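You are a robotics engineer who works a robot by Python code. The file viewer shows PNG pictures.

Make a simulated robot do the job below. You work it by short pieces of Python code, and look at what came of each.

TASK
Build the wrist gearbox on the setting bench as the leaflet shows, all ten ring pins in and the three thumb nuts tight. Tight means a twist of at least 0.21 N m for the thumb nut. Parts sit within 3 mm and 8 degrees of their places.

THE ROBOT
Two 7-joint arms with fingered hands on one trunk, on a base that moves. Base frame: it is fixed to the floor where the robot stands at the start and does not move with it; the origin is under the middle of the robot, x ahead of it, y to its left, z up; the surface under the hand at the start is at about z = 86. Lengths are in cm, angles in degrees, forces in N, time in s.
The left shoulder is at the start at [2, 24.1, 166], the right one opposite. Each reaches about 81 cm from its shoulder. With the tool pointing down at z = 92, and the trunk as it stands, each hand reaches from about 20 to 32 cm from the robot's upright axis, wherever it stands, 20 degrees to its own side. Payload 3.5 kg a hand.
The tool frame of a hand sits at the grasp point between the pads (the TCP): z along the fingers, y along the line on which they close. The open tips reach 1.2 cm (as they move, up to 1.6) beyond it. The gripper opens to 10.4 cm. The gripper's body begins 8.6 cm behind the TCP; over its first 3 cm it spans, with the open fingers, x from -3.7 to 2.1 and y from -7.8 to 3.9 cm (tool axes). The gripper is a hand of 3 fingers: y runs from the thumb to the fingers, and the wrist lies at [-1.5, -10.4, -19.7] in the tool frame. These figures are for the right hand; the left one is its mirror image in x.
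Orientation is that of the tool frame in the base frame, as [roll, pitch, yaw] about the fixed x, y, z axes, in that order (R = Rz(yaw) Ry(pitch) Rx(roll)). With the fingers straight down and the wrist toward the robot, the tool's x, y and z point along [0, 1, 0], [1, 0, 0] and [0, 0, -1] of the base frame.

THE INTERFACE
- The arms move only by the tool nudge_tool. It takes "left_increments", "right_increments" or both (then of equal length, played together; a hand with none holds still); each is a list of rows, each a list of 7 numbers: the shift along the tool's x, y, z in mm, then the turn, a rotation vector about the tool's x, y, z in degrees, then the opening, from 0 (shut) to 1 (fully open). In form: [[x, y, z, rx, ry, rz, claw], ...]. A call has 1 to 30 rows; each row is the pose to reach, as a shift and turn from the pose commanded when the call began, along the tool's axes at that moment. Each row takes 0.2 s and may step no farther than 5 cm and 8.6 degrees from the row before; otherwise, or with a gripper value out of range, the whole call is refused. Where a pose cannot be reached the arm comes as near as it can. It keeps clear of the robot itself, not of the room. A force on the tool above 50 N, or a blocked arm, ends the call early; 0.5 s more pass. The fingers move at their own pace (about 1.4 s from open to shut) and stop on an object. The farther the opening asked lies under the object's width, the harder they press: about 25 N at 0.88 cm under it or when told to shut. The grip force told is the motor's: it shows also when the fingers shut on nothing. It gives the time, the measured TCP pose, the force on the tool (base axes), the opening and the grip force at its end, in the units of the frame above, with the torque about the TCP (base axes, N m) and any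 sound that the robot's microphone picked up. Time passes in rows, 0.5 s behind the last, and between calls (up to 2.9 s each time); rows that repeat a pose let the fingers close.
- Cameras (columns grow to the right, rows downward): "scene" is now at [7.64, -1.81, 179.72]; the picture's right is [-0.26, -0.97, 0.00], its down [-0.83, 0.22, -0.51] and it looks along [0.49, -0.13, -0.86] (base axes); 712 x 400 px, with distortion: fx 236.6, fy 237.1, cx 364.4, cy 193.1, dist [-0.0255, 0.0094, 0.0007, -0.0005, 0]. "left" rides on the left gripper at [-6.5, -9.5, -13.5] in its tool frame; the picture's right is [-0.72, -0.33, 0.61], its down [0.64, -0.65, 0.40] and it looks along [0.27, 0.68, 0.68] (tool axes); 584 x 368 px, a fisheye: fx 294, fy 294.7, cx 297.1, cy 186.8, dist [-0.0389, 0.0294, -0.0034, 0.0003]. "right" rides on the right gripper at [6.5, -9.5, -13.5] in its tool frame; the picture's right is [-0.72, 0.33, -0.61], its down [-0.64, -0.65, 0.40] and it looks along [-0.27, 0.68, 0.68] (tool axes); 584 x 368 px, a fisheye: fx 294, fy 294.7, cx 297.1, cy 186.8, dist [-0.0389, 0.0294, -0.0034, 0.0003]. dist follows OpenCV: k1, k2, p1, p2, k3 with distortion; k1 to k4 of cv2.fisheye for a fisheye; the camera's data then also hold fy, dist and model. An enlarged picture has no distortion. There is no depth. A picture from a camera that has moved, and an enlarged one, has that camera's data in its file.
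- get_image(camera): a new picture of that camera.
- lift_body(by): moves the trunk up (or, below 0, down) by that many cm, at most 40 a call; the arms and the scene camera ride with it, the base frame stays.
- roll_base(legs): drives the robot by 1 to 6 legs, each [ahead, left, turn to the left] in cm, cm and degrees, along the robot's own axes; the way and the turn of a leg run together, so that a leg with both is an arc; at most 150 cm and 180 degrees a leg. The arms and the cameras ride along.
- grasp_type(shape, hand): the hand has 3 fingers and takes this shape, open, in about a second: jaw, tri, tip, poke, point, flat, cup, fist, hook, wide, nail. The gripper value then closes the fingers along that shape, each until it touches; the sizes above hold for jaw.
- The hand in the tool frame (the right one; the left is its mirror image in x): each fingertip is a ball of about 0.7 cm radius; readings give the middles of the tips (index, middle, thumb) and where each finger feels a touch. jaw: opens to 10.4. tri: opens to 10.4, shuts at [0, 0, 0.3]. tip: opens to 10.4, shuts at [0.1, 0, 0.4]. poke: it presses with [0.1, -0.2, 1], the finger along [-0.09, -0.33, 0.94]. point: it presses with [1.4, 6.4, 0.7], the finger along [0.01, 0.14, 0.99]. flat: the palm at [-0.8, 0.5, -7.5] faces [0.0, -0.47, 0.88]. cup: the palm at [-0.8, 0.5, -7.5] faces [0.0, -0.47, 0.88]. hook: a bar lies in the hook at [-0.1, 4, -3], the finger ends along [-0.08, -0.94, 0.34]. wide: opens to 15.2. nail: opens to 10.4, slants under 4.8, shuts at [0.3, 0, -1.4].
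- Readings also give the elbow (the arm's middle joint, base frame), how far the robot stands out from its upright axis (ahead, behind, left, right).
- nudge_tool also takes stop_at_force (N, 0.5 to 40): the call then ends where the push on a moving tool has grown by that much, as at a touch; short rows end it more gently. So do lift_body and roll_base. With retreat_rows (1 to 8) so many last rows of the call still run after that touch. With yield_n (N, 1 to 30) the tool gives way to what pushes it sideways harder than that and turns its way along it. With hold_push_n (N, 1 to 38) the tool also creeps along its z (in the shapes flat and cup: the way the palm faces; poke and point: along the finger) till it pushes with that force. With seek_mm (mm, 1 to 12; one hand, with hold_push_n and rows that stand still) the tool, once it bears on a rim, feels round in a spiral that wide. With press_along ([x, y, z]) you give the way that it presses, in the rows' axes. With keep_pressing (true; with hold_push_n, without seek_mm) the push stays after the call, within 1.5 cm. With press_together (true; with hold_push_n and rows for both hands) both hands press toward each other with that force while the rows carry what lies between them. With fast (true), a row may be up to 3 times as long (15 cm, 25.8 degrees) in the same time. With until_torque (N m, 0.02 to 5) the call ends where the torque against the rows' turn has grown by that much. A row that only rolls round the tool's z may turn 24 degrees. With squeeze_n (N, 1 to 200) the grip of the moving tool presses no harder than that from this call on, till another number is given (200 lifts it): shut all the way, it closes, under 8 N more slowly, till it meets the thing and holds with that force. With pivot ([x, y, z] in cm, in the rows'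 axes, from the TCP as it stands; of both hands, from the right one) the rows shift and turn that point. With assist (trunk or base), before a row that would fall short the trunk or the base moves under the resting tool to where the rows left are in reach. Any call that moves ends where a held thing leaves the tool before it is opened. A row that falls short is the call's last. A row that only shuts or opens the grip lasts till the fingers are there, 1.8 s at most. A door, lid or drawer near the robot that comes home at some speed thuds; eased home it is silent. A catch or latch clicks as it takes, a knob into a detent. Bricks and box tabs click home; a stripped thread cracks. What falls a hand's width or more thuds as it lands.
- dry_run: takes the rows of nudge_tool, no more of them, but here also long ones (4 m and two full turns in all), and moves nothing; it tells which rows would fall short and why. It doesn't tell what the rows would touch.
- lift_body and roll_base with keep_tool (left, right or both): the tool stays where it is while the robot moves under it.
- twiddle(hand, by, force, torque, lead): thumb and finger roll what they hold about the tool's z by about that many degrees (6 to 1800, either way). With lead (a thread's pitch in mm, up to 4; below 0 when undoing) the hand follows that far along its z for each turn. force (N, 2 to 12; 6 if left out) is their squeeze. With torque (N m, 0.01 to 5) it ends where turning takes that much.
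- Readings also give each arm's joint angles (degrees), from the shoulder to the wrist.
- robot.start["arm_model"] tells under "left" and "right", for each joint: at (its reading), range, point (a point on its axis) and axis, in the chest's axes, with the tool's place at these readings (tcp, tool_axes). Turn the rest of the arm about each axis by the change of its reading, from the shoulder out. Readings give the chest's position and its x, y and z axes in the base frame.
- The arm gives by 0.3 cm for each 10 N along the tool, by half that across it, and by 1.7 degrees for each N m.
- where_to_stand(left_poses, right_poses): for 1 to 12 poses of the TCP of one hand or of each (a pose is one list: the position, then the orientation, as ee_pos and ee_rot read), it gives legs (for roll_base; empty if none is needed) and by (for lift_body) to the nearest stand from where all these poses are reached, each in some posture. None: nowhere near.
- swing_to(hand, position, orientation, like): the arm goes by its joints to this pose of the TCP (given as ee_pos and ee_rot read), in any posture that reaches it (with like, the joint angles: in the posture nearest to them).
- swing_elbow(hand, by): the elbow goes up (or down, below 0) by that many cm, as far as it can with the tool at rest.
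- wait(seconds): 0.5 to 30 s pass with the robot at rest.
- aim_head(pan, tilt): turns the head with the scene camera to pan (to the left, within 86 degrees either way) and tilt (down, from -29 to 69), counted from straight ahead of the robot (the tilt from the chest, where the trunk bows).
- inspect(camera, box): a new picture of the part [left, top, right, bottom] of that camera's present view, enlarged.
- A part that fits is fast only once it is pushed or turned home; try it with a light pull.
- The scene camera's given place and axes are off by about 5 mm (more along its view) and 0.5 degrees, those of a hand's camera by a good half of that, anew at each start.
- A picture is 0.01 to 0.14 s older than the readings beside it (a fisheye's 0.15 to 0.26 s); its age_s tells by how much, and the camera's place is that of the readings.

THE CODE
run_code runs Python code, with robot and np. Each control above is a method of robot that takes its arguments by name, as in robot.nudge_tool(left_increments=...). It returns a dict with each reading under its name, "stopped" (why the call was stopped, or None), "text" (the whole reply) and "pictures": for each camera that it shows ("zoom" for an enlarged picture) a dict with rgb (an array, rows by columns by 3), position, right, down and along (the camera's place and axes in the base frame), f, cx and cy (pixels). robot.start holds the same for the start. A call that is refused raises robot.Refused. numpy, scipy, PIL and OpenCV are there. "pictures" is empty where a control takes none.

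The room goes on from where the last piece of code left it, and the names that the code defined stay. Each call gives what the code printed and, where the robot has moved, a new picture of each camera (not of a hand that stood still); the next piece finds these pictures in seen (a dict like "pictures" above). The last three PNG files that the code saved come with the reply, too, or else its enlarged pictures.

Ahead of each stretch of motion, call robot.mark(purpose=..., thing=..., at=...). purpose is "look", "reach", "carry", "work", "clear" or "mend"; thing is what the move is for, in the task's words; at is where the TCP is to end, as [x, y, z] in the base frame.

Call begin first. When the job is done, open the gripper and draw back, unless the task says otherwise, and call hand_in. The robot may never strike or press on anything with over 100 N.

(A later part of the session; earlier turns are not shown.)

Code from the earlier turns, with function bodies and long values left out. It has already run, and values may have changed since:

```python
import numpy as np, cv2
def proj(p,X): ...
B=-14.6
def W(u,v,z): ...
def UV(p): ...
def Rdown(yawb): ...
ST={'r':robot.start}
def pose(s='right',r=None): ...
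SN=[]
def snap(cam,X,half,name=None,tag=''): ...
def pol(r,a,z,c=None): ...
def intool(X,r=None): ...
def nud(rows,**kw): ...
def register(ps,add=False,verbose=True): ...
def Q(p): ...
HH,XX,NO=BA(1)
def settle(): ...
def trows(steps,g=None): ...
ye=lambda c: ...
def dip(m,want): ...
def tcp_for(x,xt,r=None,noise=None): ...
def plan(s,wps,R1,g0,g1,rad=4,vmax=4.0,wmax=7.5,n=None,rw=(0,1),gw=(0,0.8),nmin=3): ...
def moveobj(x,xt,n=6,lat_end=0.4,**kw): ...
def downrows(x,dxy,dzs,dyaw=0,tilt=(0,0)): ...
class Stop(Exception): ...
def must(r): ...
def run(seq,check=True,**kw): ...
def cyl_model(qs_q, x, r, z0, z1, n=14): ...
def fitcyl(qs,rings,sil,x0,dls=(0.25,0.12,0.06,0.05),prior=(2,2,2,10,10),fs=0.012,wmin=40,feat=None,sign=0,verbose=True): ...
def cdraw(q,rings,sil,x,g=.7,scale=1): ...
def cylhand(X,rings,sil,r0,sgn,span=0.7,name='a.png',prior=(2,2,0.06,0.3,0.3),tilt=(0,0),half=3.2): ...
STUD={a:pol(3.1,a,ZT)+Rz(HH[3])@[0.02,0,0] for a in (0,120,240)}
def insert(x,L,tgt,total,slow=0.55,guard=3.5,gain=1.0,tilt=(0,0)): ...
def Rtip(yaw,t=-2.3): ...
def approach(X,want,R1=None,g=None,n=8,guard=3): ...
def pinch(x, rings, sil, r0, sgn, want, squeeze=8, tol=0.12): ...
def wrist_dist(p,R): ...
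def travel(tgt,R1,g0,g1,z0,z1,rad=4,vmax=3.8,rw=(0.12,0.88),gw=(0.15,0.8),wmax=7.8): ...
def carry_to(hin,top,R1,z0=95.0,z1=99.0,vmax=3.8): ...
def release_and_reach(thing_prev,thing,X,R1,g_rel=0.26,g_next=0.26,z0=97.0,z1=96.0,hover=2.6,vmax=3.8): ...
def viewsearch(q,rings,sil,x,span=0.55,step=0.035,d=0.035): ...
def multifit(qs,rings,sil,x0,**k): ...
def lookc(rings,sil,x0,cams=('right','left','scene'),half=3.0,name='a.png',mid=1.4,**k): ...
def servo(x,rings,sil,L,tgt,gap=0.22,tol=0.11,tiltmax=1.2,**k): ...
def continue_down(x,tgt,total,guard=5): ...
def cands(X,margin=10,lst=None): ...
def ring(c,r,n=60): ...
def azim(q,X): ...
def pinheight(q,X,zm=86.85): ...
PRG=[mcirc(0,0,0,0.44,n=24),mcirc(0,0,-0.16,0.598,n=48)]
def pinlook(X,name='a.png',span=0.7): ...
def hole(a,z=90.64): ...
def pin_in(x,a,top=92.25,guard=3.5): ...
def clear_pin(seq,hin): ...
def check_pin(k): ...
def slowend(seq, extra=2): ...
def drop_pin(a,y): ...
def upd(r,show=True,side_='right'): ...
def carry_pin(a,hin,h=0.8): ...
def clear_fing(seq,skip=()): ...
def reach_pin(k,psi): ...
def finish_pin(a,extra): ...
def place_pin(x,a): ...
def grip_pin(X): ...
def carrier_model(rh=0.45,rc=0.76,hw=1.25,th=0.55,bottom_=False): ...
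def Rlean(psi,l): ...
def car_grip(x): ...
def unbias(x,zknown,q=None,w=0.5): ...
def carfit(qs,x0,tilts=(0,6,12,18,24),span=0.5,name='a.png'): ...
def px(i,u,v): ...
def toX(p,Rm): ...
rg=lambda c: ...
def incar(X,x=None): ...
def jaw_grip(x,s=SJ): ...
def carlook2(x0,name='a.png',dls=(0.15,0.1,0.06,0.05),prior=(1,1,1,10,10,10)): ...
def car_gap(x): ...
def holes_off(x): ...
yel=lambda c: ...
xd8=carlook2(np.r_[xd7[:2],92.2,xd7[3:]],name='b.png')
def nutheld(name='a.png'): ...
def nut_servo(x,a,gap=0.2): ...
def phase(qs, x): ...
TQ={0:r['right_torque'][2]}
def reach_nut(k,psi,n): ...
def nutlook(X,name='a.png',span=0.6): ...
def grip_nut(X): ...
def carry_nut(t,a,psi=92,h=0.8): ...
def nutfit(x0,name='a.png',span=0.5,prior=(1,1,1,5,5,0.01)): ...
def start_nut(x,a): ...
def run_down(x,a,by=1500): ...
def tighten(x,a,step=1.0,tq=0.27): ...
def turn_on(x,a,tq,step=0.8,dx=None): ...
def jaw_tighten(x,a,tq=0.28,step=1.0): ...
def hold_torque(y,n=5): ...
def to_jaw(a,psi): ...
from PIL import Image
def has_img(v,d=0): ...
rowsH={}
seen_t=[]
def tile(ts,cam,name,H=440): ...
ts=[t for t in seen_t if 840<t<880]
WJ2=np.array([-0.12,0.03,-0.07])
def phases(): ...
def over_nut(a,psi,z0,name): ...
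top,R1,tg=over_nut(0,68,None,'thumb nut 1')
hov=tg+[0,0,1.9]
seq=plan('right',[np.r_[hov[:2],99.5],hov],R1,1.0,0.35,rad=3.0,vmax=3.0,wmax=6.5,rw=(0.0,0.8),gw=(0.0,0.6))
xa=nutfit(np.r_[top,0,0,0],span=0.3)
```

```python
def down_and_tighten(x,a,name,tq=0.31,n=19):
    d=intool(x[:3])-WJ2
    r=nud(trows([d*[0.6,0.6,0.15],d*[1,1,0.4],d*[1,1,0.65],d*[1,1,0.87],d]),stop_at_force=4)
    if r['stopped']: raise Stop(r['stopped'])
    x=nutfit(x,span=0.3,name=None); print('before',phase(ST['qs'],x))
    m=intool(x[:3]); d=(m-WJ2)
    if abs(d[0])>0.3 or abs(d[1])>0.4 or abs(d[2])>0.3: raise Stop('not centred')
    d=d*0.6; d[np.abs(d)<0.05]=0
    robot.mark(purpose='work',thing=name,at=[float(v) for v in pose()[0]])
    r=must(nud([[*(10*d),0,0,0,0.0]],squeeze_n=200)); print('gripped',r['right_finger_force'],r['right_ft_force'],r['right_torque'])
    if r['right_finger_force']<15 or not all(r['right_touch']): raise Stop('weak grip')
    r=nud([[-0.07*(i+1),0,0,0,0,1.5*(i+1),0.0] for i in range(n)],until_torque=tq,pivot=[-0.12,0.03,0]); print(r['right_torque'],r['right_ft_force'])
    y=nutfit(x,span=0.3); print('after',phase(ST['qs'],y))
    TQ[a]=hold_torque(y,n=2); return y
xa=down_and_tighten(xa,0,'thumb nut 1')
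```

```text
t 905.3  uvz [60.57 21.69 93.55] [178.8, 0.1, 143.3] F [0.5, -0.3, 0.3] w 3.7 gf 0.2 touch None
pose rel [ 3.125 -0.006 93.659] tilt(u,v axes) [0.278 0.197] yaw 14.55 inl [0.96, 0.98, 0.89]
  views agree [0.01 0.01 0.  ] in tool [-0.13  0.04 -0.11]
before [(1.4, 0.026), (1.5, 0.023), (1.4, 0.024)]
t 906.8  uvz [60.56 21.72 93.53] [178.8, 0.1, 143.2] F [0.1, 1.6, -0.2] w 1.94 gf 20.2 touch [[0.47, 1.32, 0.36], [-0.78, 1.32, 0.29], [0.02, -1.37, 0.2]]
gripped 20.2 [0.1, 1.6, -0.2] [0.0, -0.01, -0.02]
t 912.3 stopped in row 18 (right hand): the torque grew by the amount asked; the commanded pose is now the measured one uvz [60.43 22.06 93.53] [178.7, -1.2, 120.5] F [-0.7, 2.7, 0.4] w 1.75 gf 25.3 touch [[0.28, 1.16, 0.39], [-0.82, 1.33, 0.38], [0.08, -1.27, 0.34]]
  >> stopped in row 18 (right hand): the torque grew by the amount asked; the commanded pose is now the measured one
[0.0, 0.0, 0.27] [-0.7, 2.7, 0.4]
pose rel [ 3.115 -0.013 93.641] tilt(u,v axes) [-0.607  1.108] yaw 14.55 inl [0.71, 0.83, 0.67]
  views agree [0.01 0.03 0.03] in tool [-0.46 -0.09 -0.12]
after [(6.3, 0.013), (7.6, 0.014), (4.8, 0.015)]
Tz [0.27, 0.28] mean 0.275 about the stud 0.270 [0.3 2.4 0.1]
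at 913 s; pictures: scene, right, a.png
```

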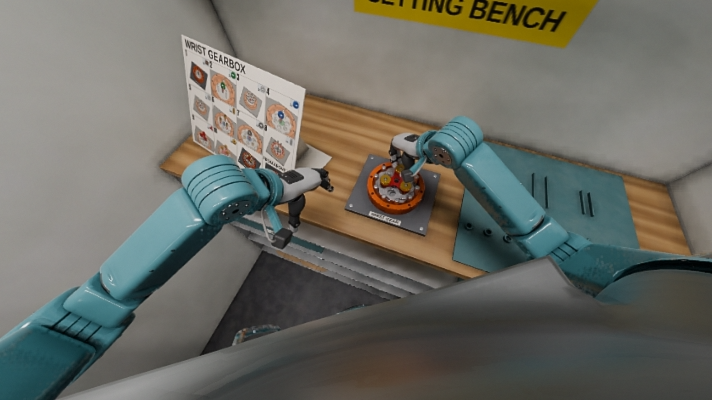

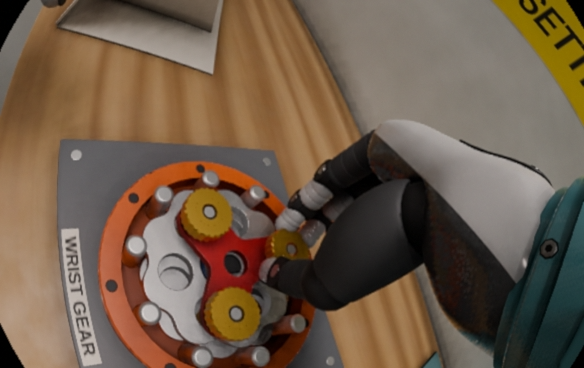

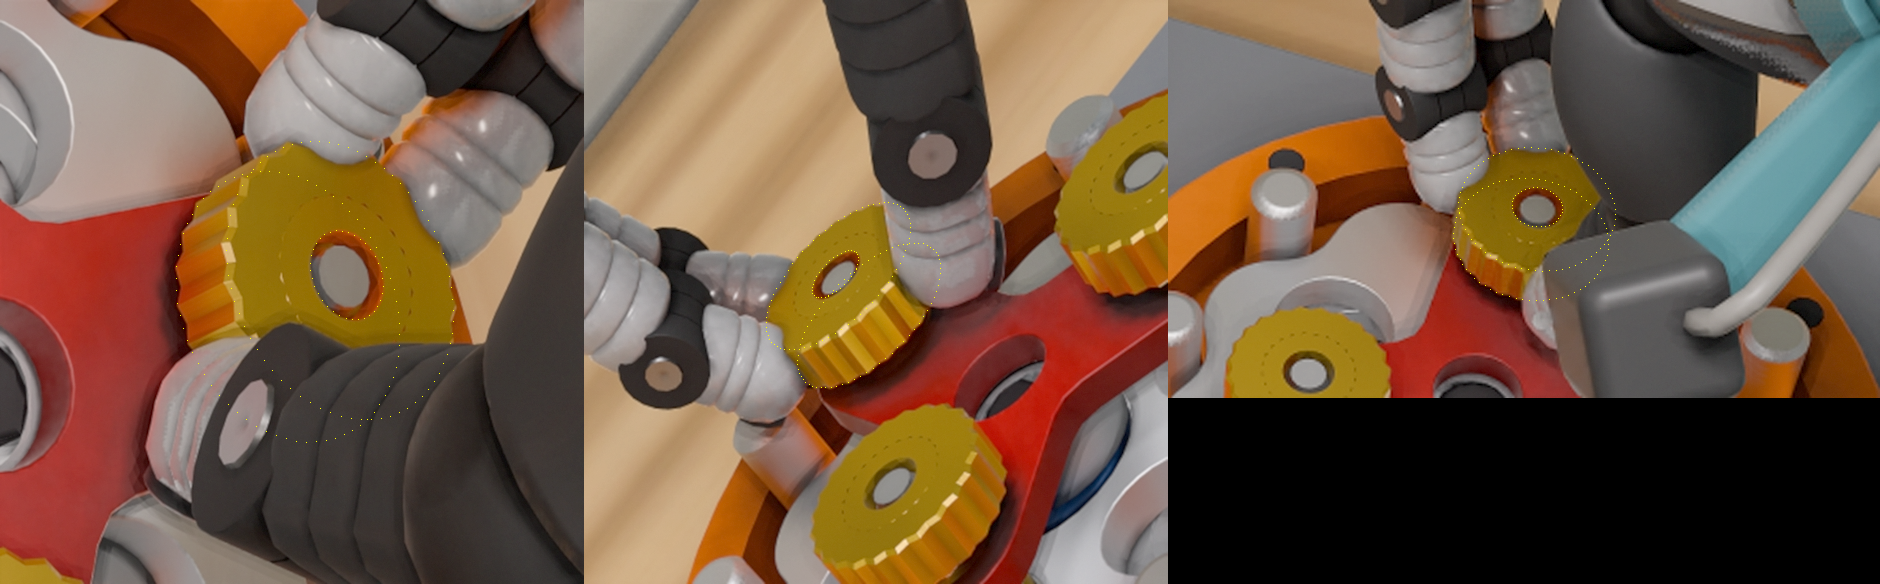

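```python
top,R1,tg=over_nut(120,66,None,'thumb nut 2')
hov=tg+[0,0,1.9]; p0,R0_=pose()
seq=[(p0,R0_,0.35)]+plan('right',[p0+[0,0,2.7],np.r_[hov[:2],p0[2]+2.7],hov],R1,0.35,0.35,rad=[1.0,0.8],vmax=1.5,wmax=6.0,rw=(0.2,0.9))
for p,R,g in seq: print(np.round(UV(p),1),round(g,2),round(wrist_dist(p,R),1))
must(run(seq)); settle()
ph=phases()
xb=nutfit(np.r_[top,0,0,0],span=0.3); print(phase(ST['qs'],xb),ST['r']['right_fingertips'],ST['r']['right_joint angles'])
```

```text
[60.4 22.1 93.5] 0.35 34.5
[60.4 22.1 93.8] 0.35 34.4
[60.4 22.1 95. ] 0.35 33.8
[60.  22.3 96.1] 0.35 33.4
[58.8 22.9 96.2] 0.35 33.1
[57.7 23.5 96.2] 0.35 33.0
[56.5 24.1 96.2] 0.35 32.9
[55.9 24.4 95.7] 0.35 33.0
[55.9 24.4 95.5] 0.35 33.1
t 916.3  uvz [56.05 24.28 95.52] [178.5, 0.2, 141.1] F [0.1, 0.7, 0.4] w 3.67 gf 0.1 touch None
t 916.8 {0: [(12.3, 0.006), (7.1, 0.021), (3.4, 0.009)], 120: [(9.1, 0.024), (8.8, 0.022), (9.5, 0.017)], 240: [(8.6, 0.016), (9.5, 0.01), (8.7, 0.023)]}
pose rel [-1.529  2.682 93.652] tilt(u,v axes) [-0.231  0.698] yaw 14.55 inl [0.91, 0.93, 0.89]
  views agree [0.02 0.   0.02] in tool [0.04 0.03 1.87]
[(9.4, 0.024), (8.9, 0.022), (9.5, 0.016)] [[0.58, 2.55, 0.42], [-1.09, 2.49, 0.34], [-0.04, -2.57, 0.29]] [17.0, 30.5, -25.3, 122.5, 31.0, -78.6, 9.1]
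at 917 s; pictures: scene, right, a.png
```

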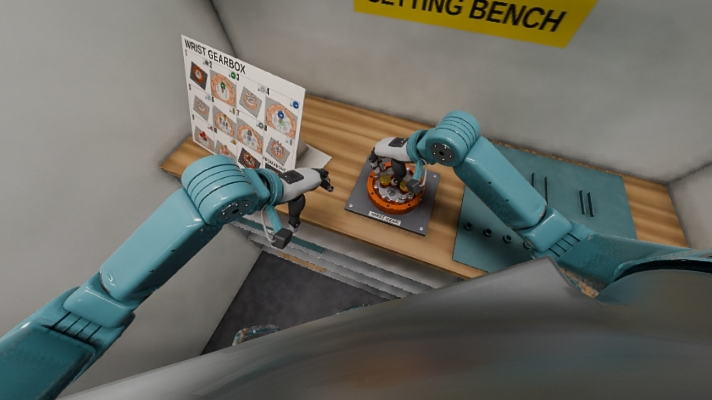

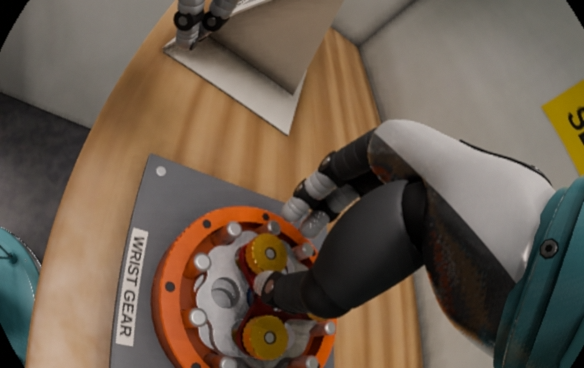

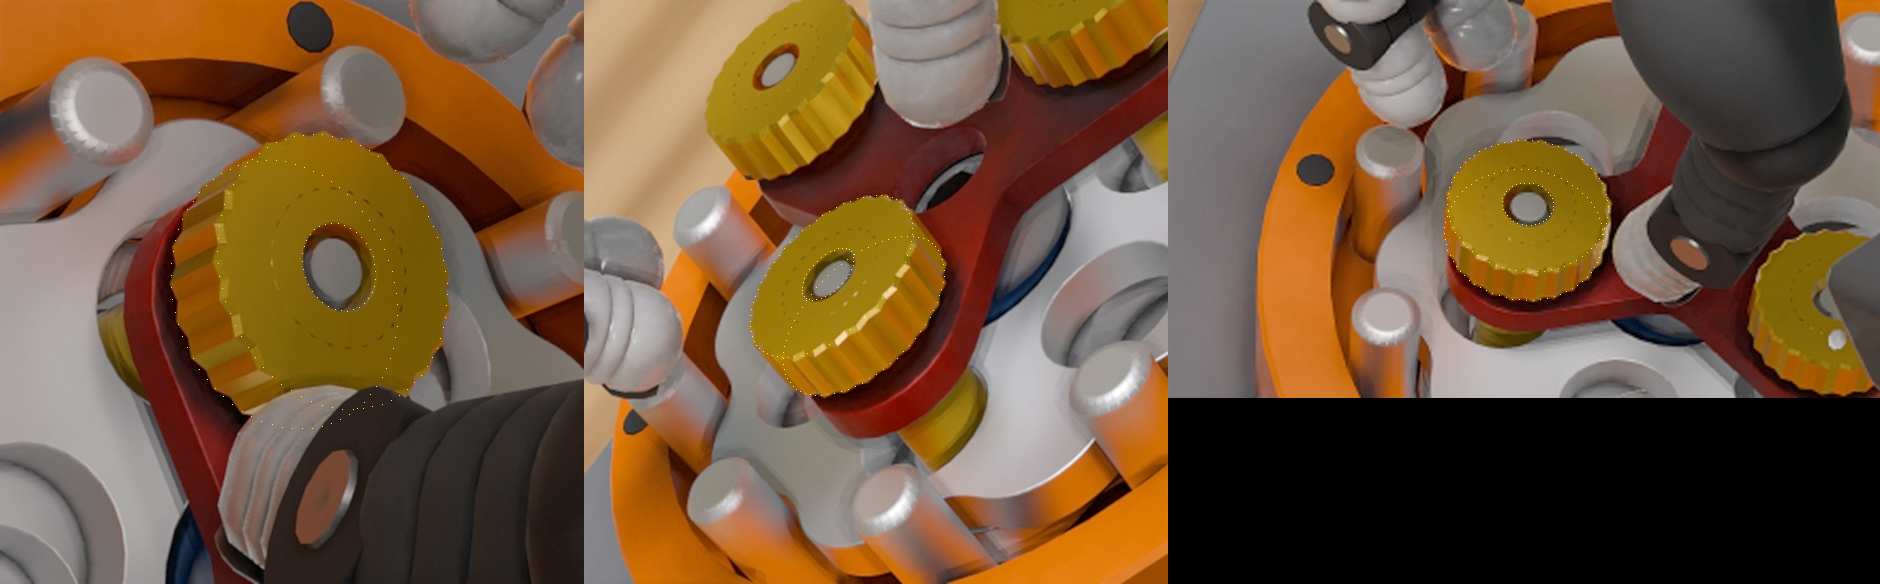

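```python
xb=down_and_tighten(xb,120,'thumb nut 2',tq=0.32,n=19)
```

```text
t 918.2  uvz [55.86 24.35 93.54] [178.6, 0.2, 141.0] F [-0.3, -1.1, -0.2] w 3.67 gf 0.1 touch None
pose rel [-1.531  2.681 93.651] tilt(u,v axes) [-0.04   0.631] yaw 14.55 inl [0.89, 0.92, 0.87]
  views agree [0.01 0.01 0.02] in tool [-0.17  0.09 -0.11]
before [(8.9, 0.014), (9.0, 0.022), (10.1, 0.016)]
t 919.8  uvz [55.85 24.43 93.6 ] [178.5, 0.2, 141.0] F [0.5, 1.1, -1.4] w 1.63 gf 24.7 touch [[0.38, 1.23, 0.42], [-0.95, 1.11, 0.4], [-0.01, -1.28, 0.29]]
gripped 24.7 [0.5, 1.1, -1.4] [0.04, -0.02, -0.01]
t 924.2 stopped in row 13 (right hand): the torque grew by the amount asked; the commanded pose is now the measured one uvz [55.8  24.45 93.53] [178.5, -0.9, 124.2] F [-0.4, 2.3, 0.3] w 1.56 gf 24.9 touch [[0.31, 1.31, 0.41], [-1.0, 1.16, 0.36], [-0.03, -1.24, 0.27]]
  >> stopped in row 13 (right hand): the torque grew by the amount asked; the commanded pose is now the measured one
[0.02, -0.04, 0.32] [-0.4, 2.3, 0.3]
pose rel [-1.534  2.675 93.634] tilt(u,v axes) [-0.678  0.866] yaw 14.55 inl [0.77, 0.85, 0.73]
  views agree [0.03 0.04 0.02] in tool [-0.25  0.08 -0.11]
after [(0.0, 0.017), (0.1, 0.019), (10.0, 0.005)]
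Tz [0.29, 0.31] mean 0.300 about the stud 0.294 [0.3 2.8 0.1]
at 925 s; pictures: scene, right, a.png
```

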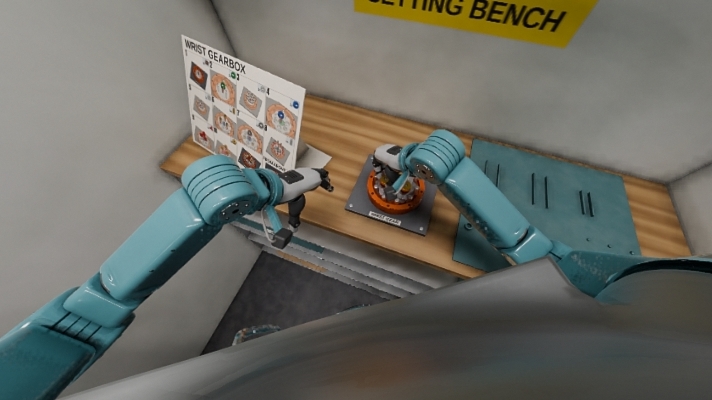

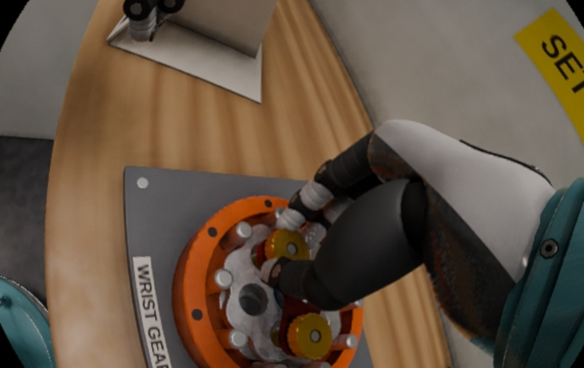

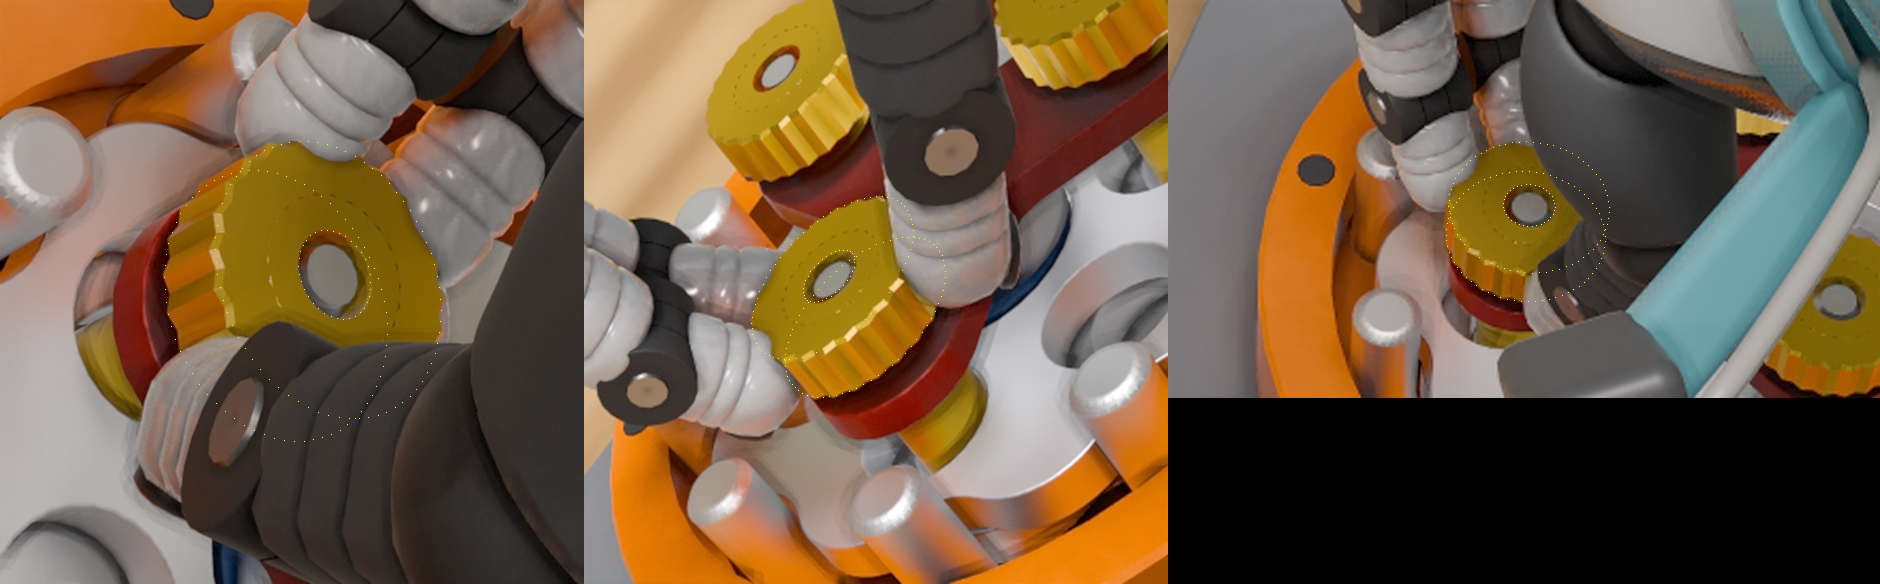

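```python
p0,R0_=pose(); tg=W(65,3,102); R1=Rdown(35)
seq=[(p0,R0_,0.35)]+plan('right',[p0+[0,0,7.0],tg],R1,0.35,1.0,rad=3.5,vmax=3.2,wmax=6.5,rw=(0.18,1.0),gw=(0.22,0.8))
print(len(seq),min(wrist_dist(p,R) for p,R,g in seq))
robot.mark(purpose='clear',thing='thumb nut 2',at=[float(v) for v in tg])
must(run(seq)); settle()
ph1=phases()
upd(robot.wait(seconds=20))
ph2=phases()
```

```text
14 27.48227642687487
t 929.3  uvz [ 64.75   2.82 102.16] [179.8, 0.2, 110.1] F [0.6, 0.4, -0.1] w 10.14 gf 0.1 touch None
t 929.8 {0: [(7.4, 0.025), (7.2, 0.022), (7.3, 0.02)], 120: [(1.0, 0.014), (1.2, 0.023), (1.2, 0.021)], 240: [(10.3, 0.019), (10.5, 0.008), (8.8, 0.024)]}
t 949.8  uvz [ 64.74   2.85 102.17] [179.8, 0.3, 110.1] F [0.8, -0.1, 0.0] w 10.14 gf 0.1 touch None
t 949.8 {0: [(7.4, 0.025), (7.4, 0.022), (7.4, 0.019)], 120: [(1.4, 0.017), (1.3, 0.023), (1.2, 0.021)], 240: [(10.1, 0.02), (9.9, 0.005), (8.8, 0.024)]}
at 950 s; pictures: scene, right, 2733_zoom.png, 2735_zoom.png, 2737_zoom.png
```

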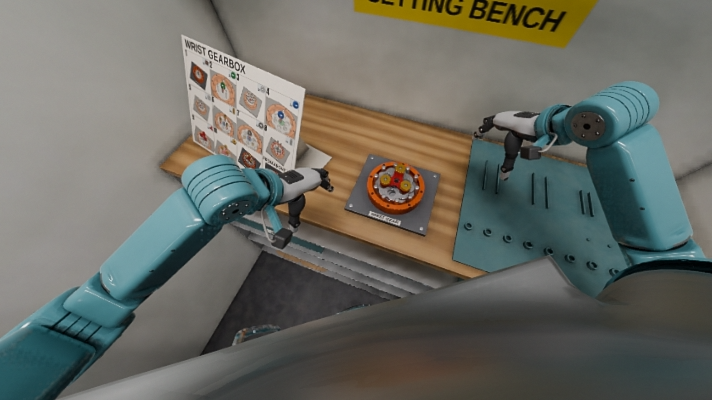

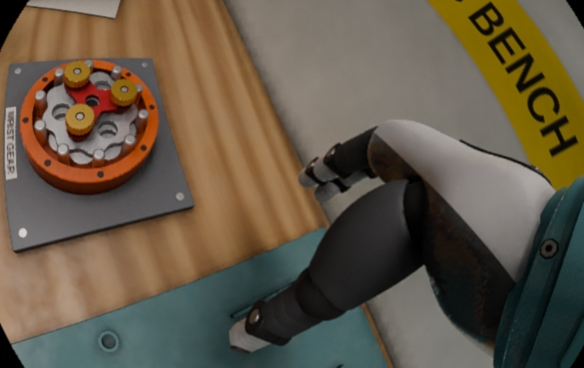

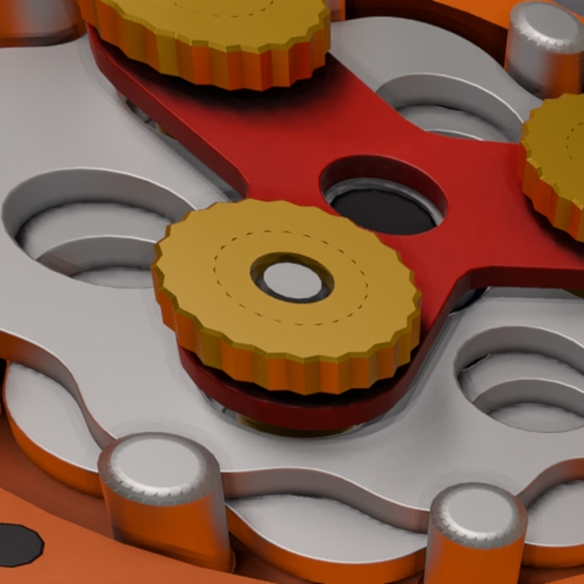

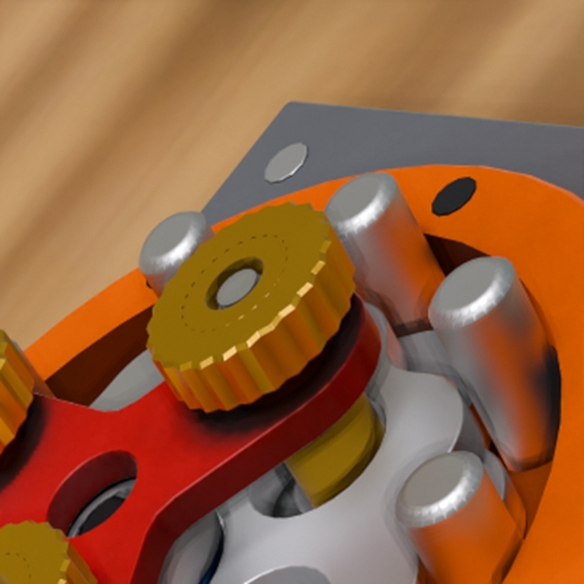

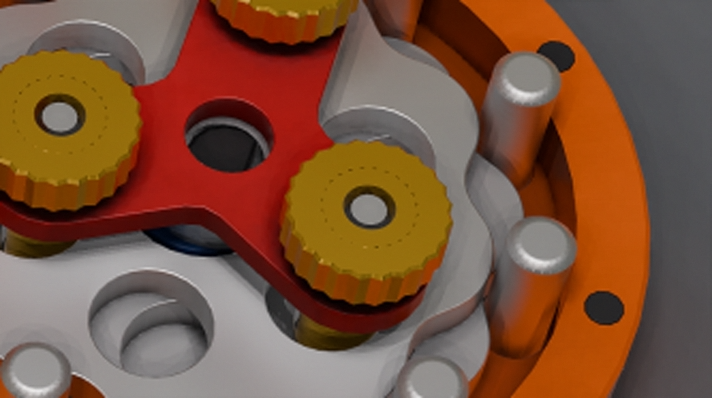

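```python
upd(robot.wait(seconds=20))
ph3=phases()
from PIL import ImageDraw
ims=[]
for c in ('scene','left'):
    p=snap(c,pol(0,0,91),8.0); q=Q(p); im=Image.fromarray(q['rgb']); k=900/im.size[0]; im=im.resize((900,int(im.size[1]*k)),Image.LANCZOS); dr=ImageDraw.Draw(im)
    for a in range(0,360,36):
        u,v=proj(q,hole(a,91.9))[0]*k; dr.ellipse([u-2,v-2,u+2,v+2],fill=(0,0,255))
    ims.append(im)
o=Image.new('RGB',(1800,max(i.size[1] for i in ims))); o.paste(ims[0],(0,0)); o.paste(ims[1],(900,0)); o.save('final.png')
```

```text
t 969.8  uvz [ 64.74   2.85 102.17] [179.8, 0.3, 110.1] F [-0.3, 0.2, 0.7] w 10.14 gf 0.0 touch None
t 969.8 {0: [(7.4, 0.025), (7.4, 0.023), (7.4, 0.02)], 120: [(1.3, 0.016), (1.3, 0.023), (1.2, 0.021)], 240: [(10.0, 0.02), (10.8, 0.005), (8.7, 0.024)]}
at 970 s; pictures: scene, final.png
```

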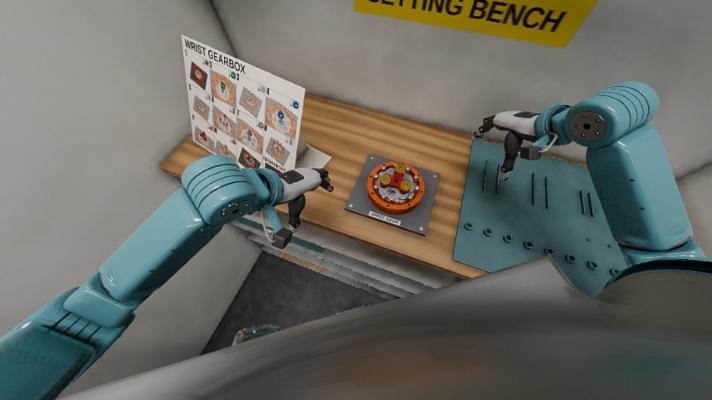

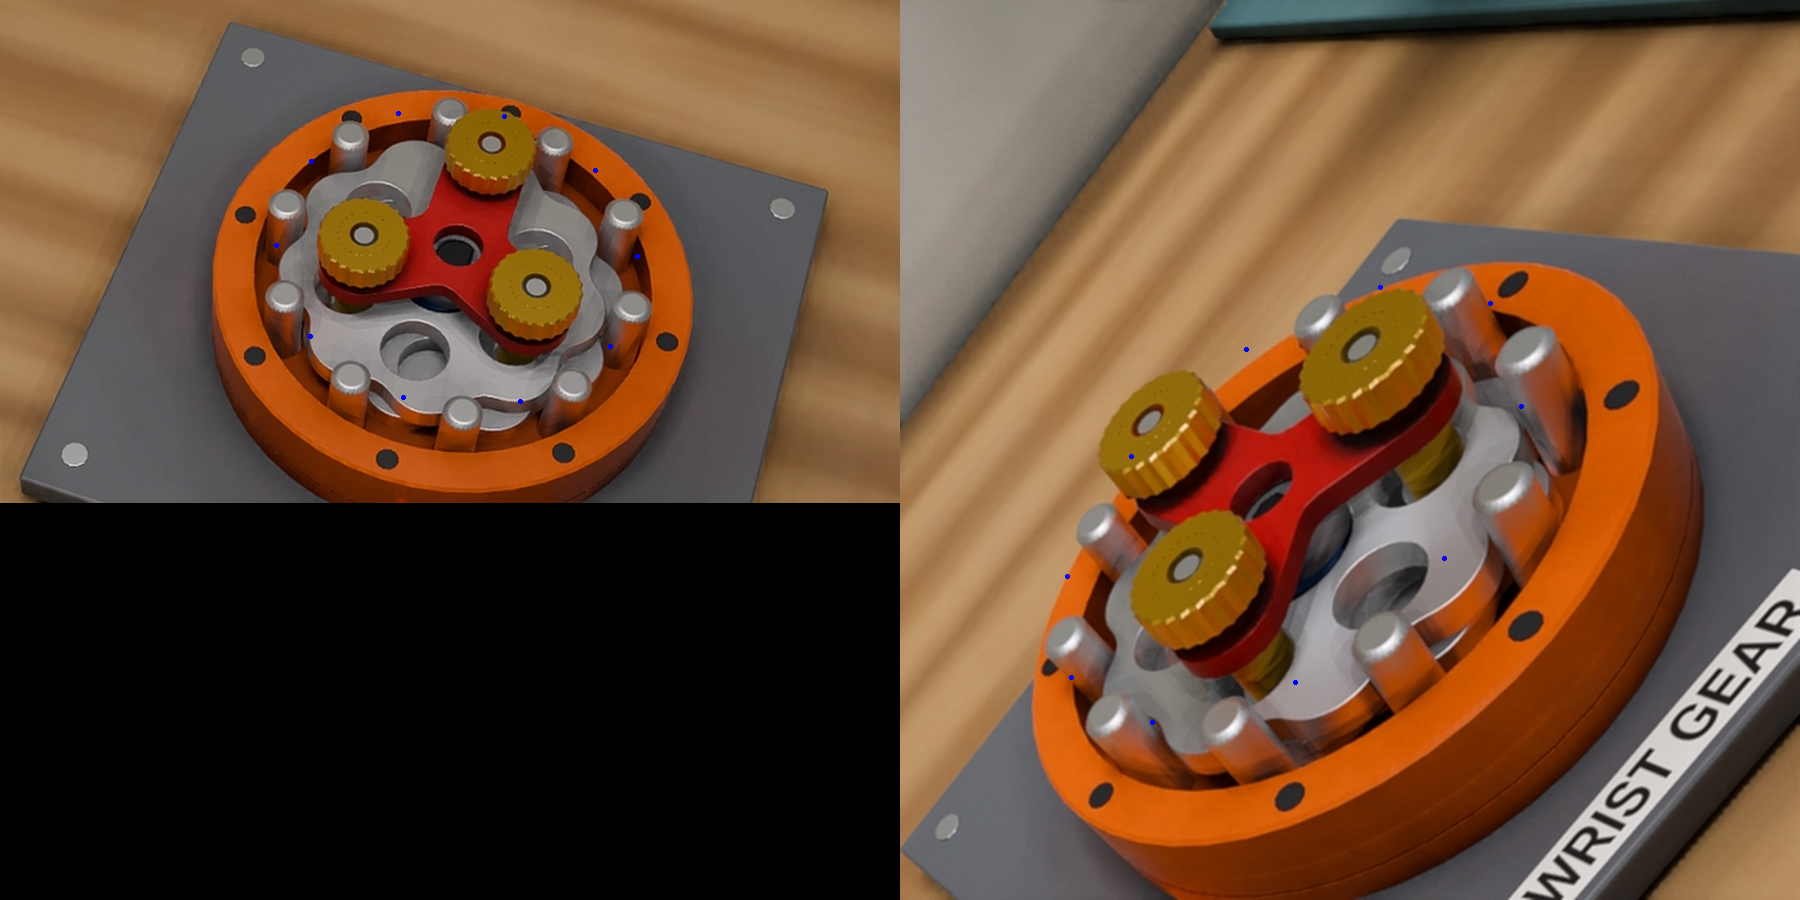

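```python
import io,contextlib
for a in range(18,360,36):
    with contextlib.redirect_stdout(io.StringIO()):
        x=lookc(PRG,(0.6,-0.3,-1.0),np.r_[hole(a,91.9),0,0,0],mid=0.7,prior=(2,2,2,2,2),name=None)
    print(a,'top off',np.round(x[:3]-hole(a,91.9),2),'tilt',np.round(x[3:5],1))
xc=carlook2(xd8,name=None); print(np.round(xc-xd8,2))
ims=[]
for c in ('scene','left'):
    p=snap(c,pol(0,0,91),8.0); q=Q(p); im=Image.fromarray(q['rgb']); k=900/im.size[0]; im=im.resize((900,int(im.size[1]*k)),Image.LANCZOS); dr=ImageDraw.Draw(im)
    for a in range(18,360,36):
        u,v=proj(q,hole(a,91.9))[0]*k; dr.ellipse([u-2,v-2,u+2,v+2],fill=(0,0,255))
    ims.append(im)
o=Image.new('RGB',(1800,max(i.size[1] for i in ims))); o.paste(ims[0],(0,0)); o.paste(ims[1],(900,0)); o.save('final.png')
```

```text
18 top off [ 0.02  0.03 -0.01] tilt [-0.4  0. ]
54 top off [-0.    0.01 -0.01] tilt [-1.1  1.2]
90 top off [-0.02  0.   -0.01] tilt [-0.7 -0.1]
126 top off [-0.02  0.02 -0.  ] tilt [-1.2  0.3]
162 top off [-0.04  0.02 -0.01] tilt [ 0.  -0.5]
198 top off [-0.05 -0.01 -0.02] tilt [ 0.1 -0.1]
234 top off [-0.03 -0.02 -0.02] tilt [ 0.3 -0.2]
270 top off [ 0.02 -0.02  0.  ] tilt [ 0.3 -0.2]
306 top off [ 0.04 -0.01 -0.02] tilt [0.1 0.4]
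342 top off [ 0.01 -0.02  0.  ] tilt [-0.1 -0.1]
pose rel [ 0.017  0.013 92.246] tilt(u,v axes) [-0.223  0.264] yaw 0.52 inl [0.47, 0.51, 0.48]
  touch in plate frame [] gf 0.0 | normal in tool [-0.005  0.009 -1.   ] centre in tool [19.61  4.81  9.84]
[ 0.03  0.02 -0.   -0.18  0.29 -0.05]
at 970 s; pictures: final.png
```

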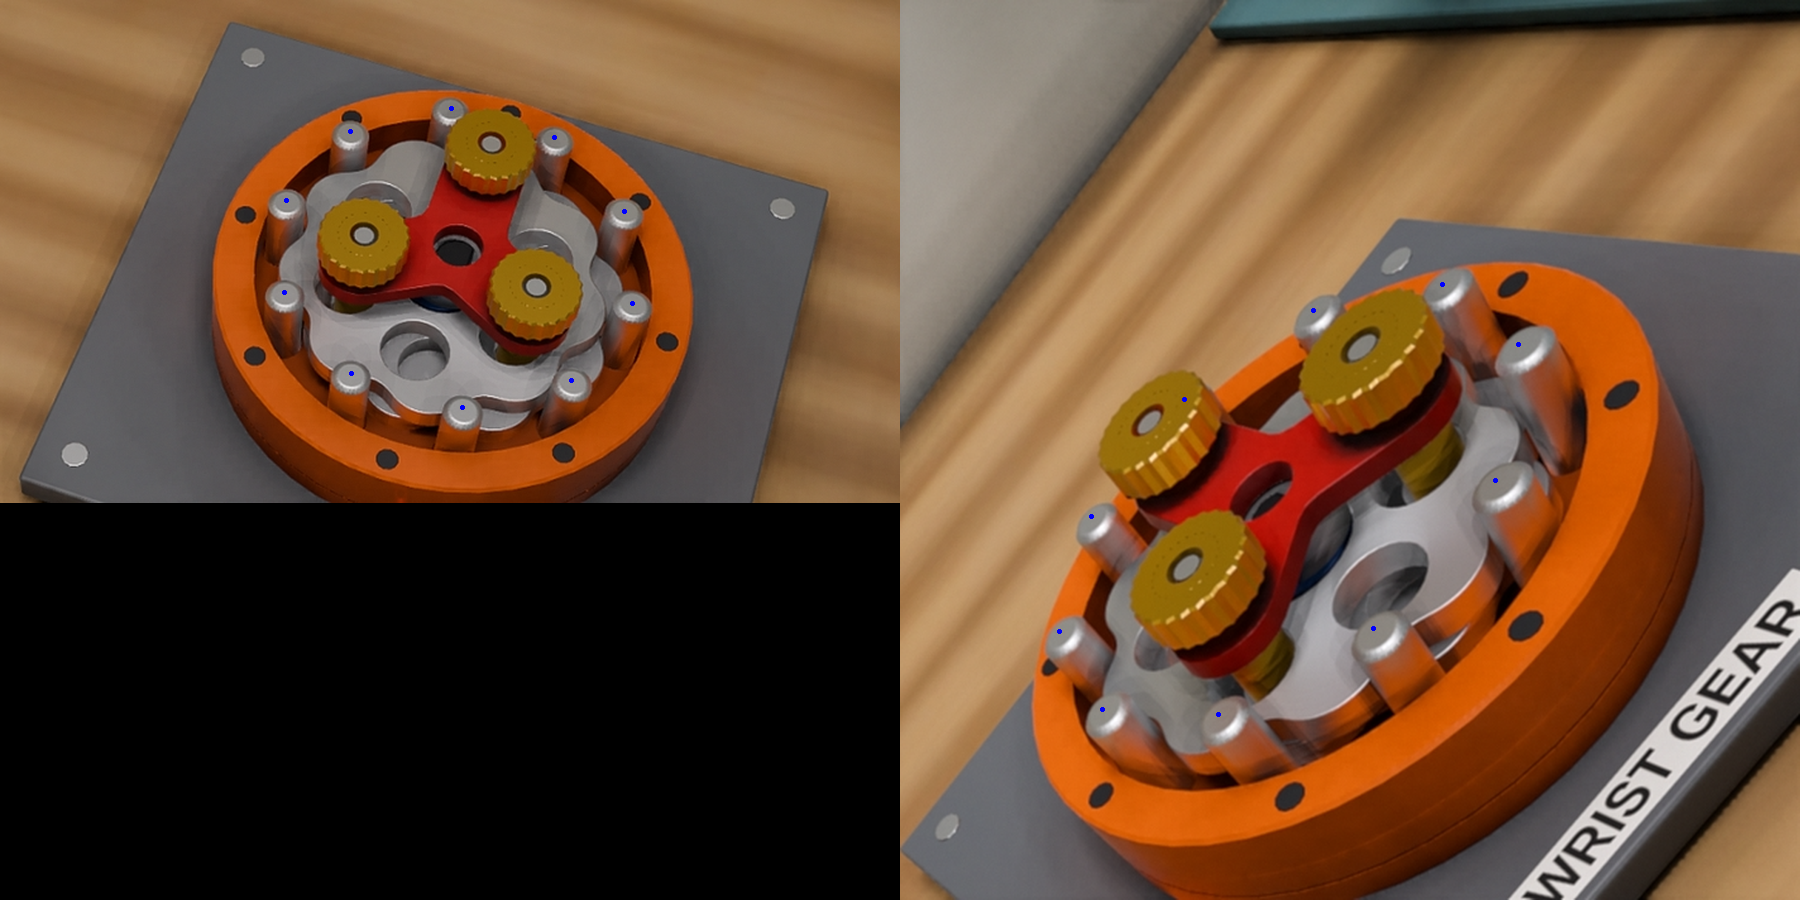

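Request:
hand_in()

```text
Handed in.
```

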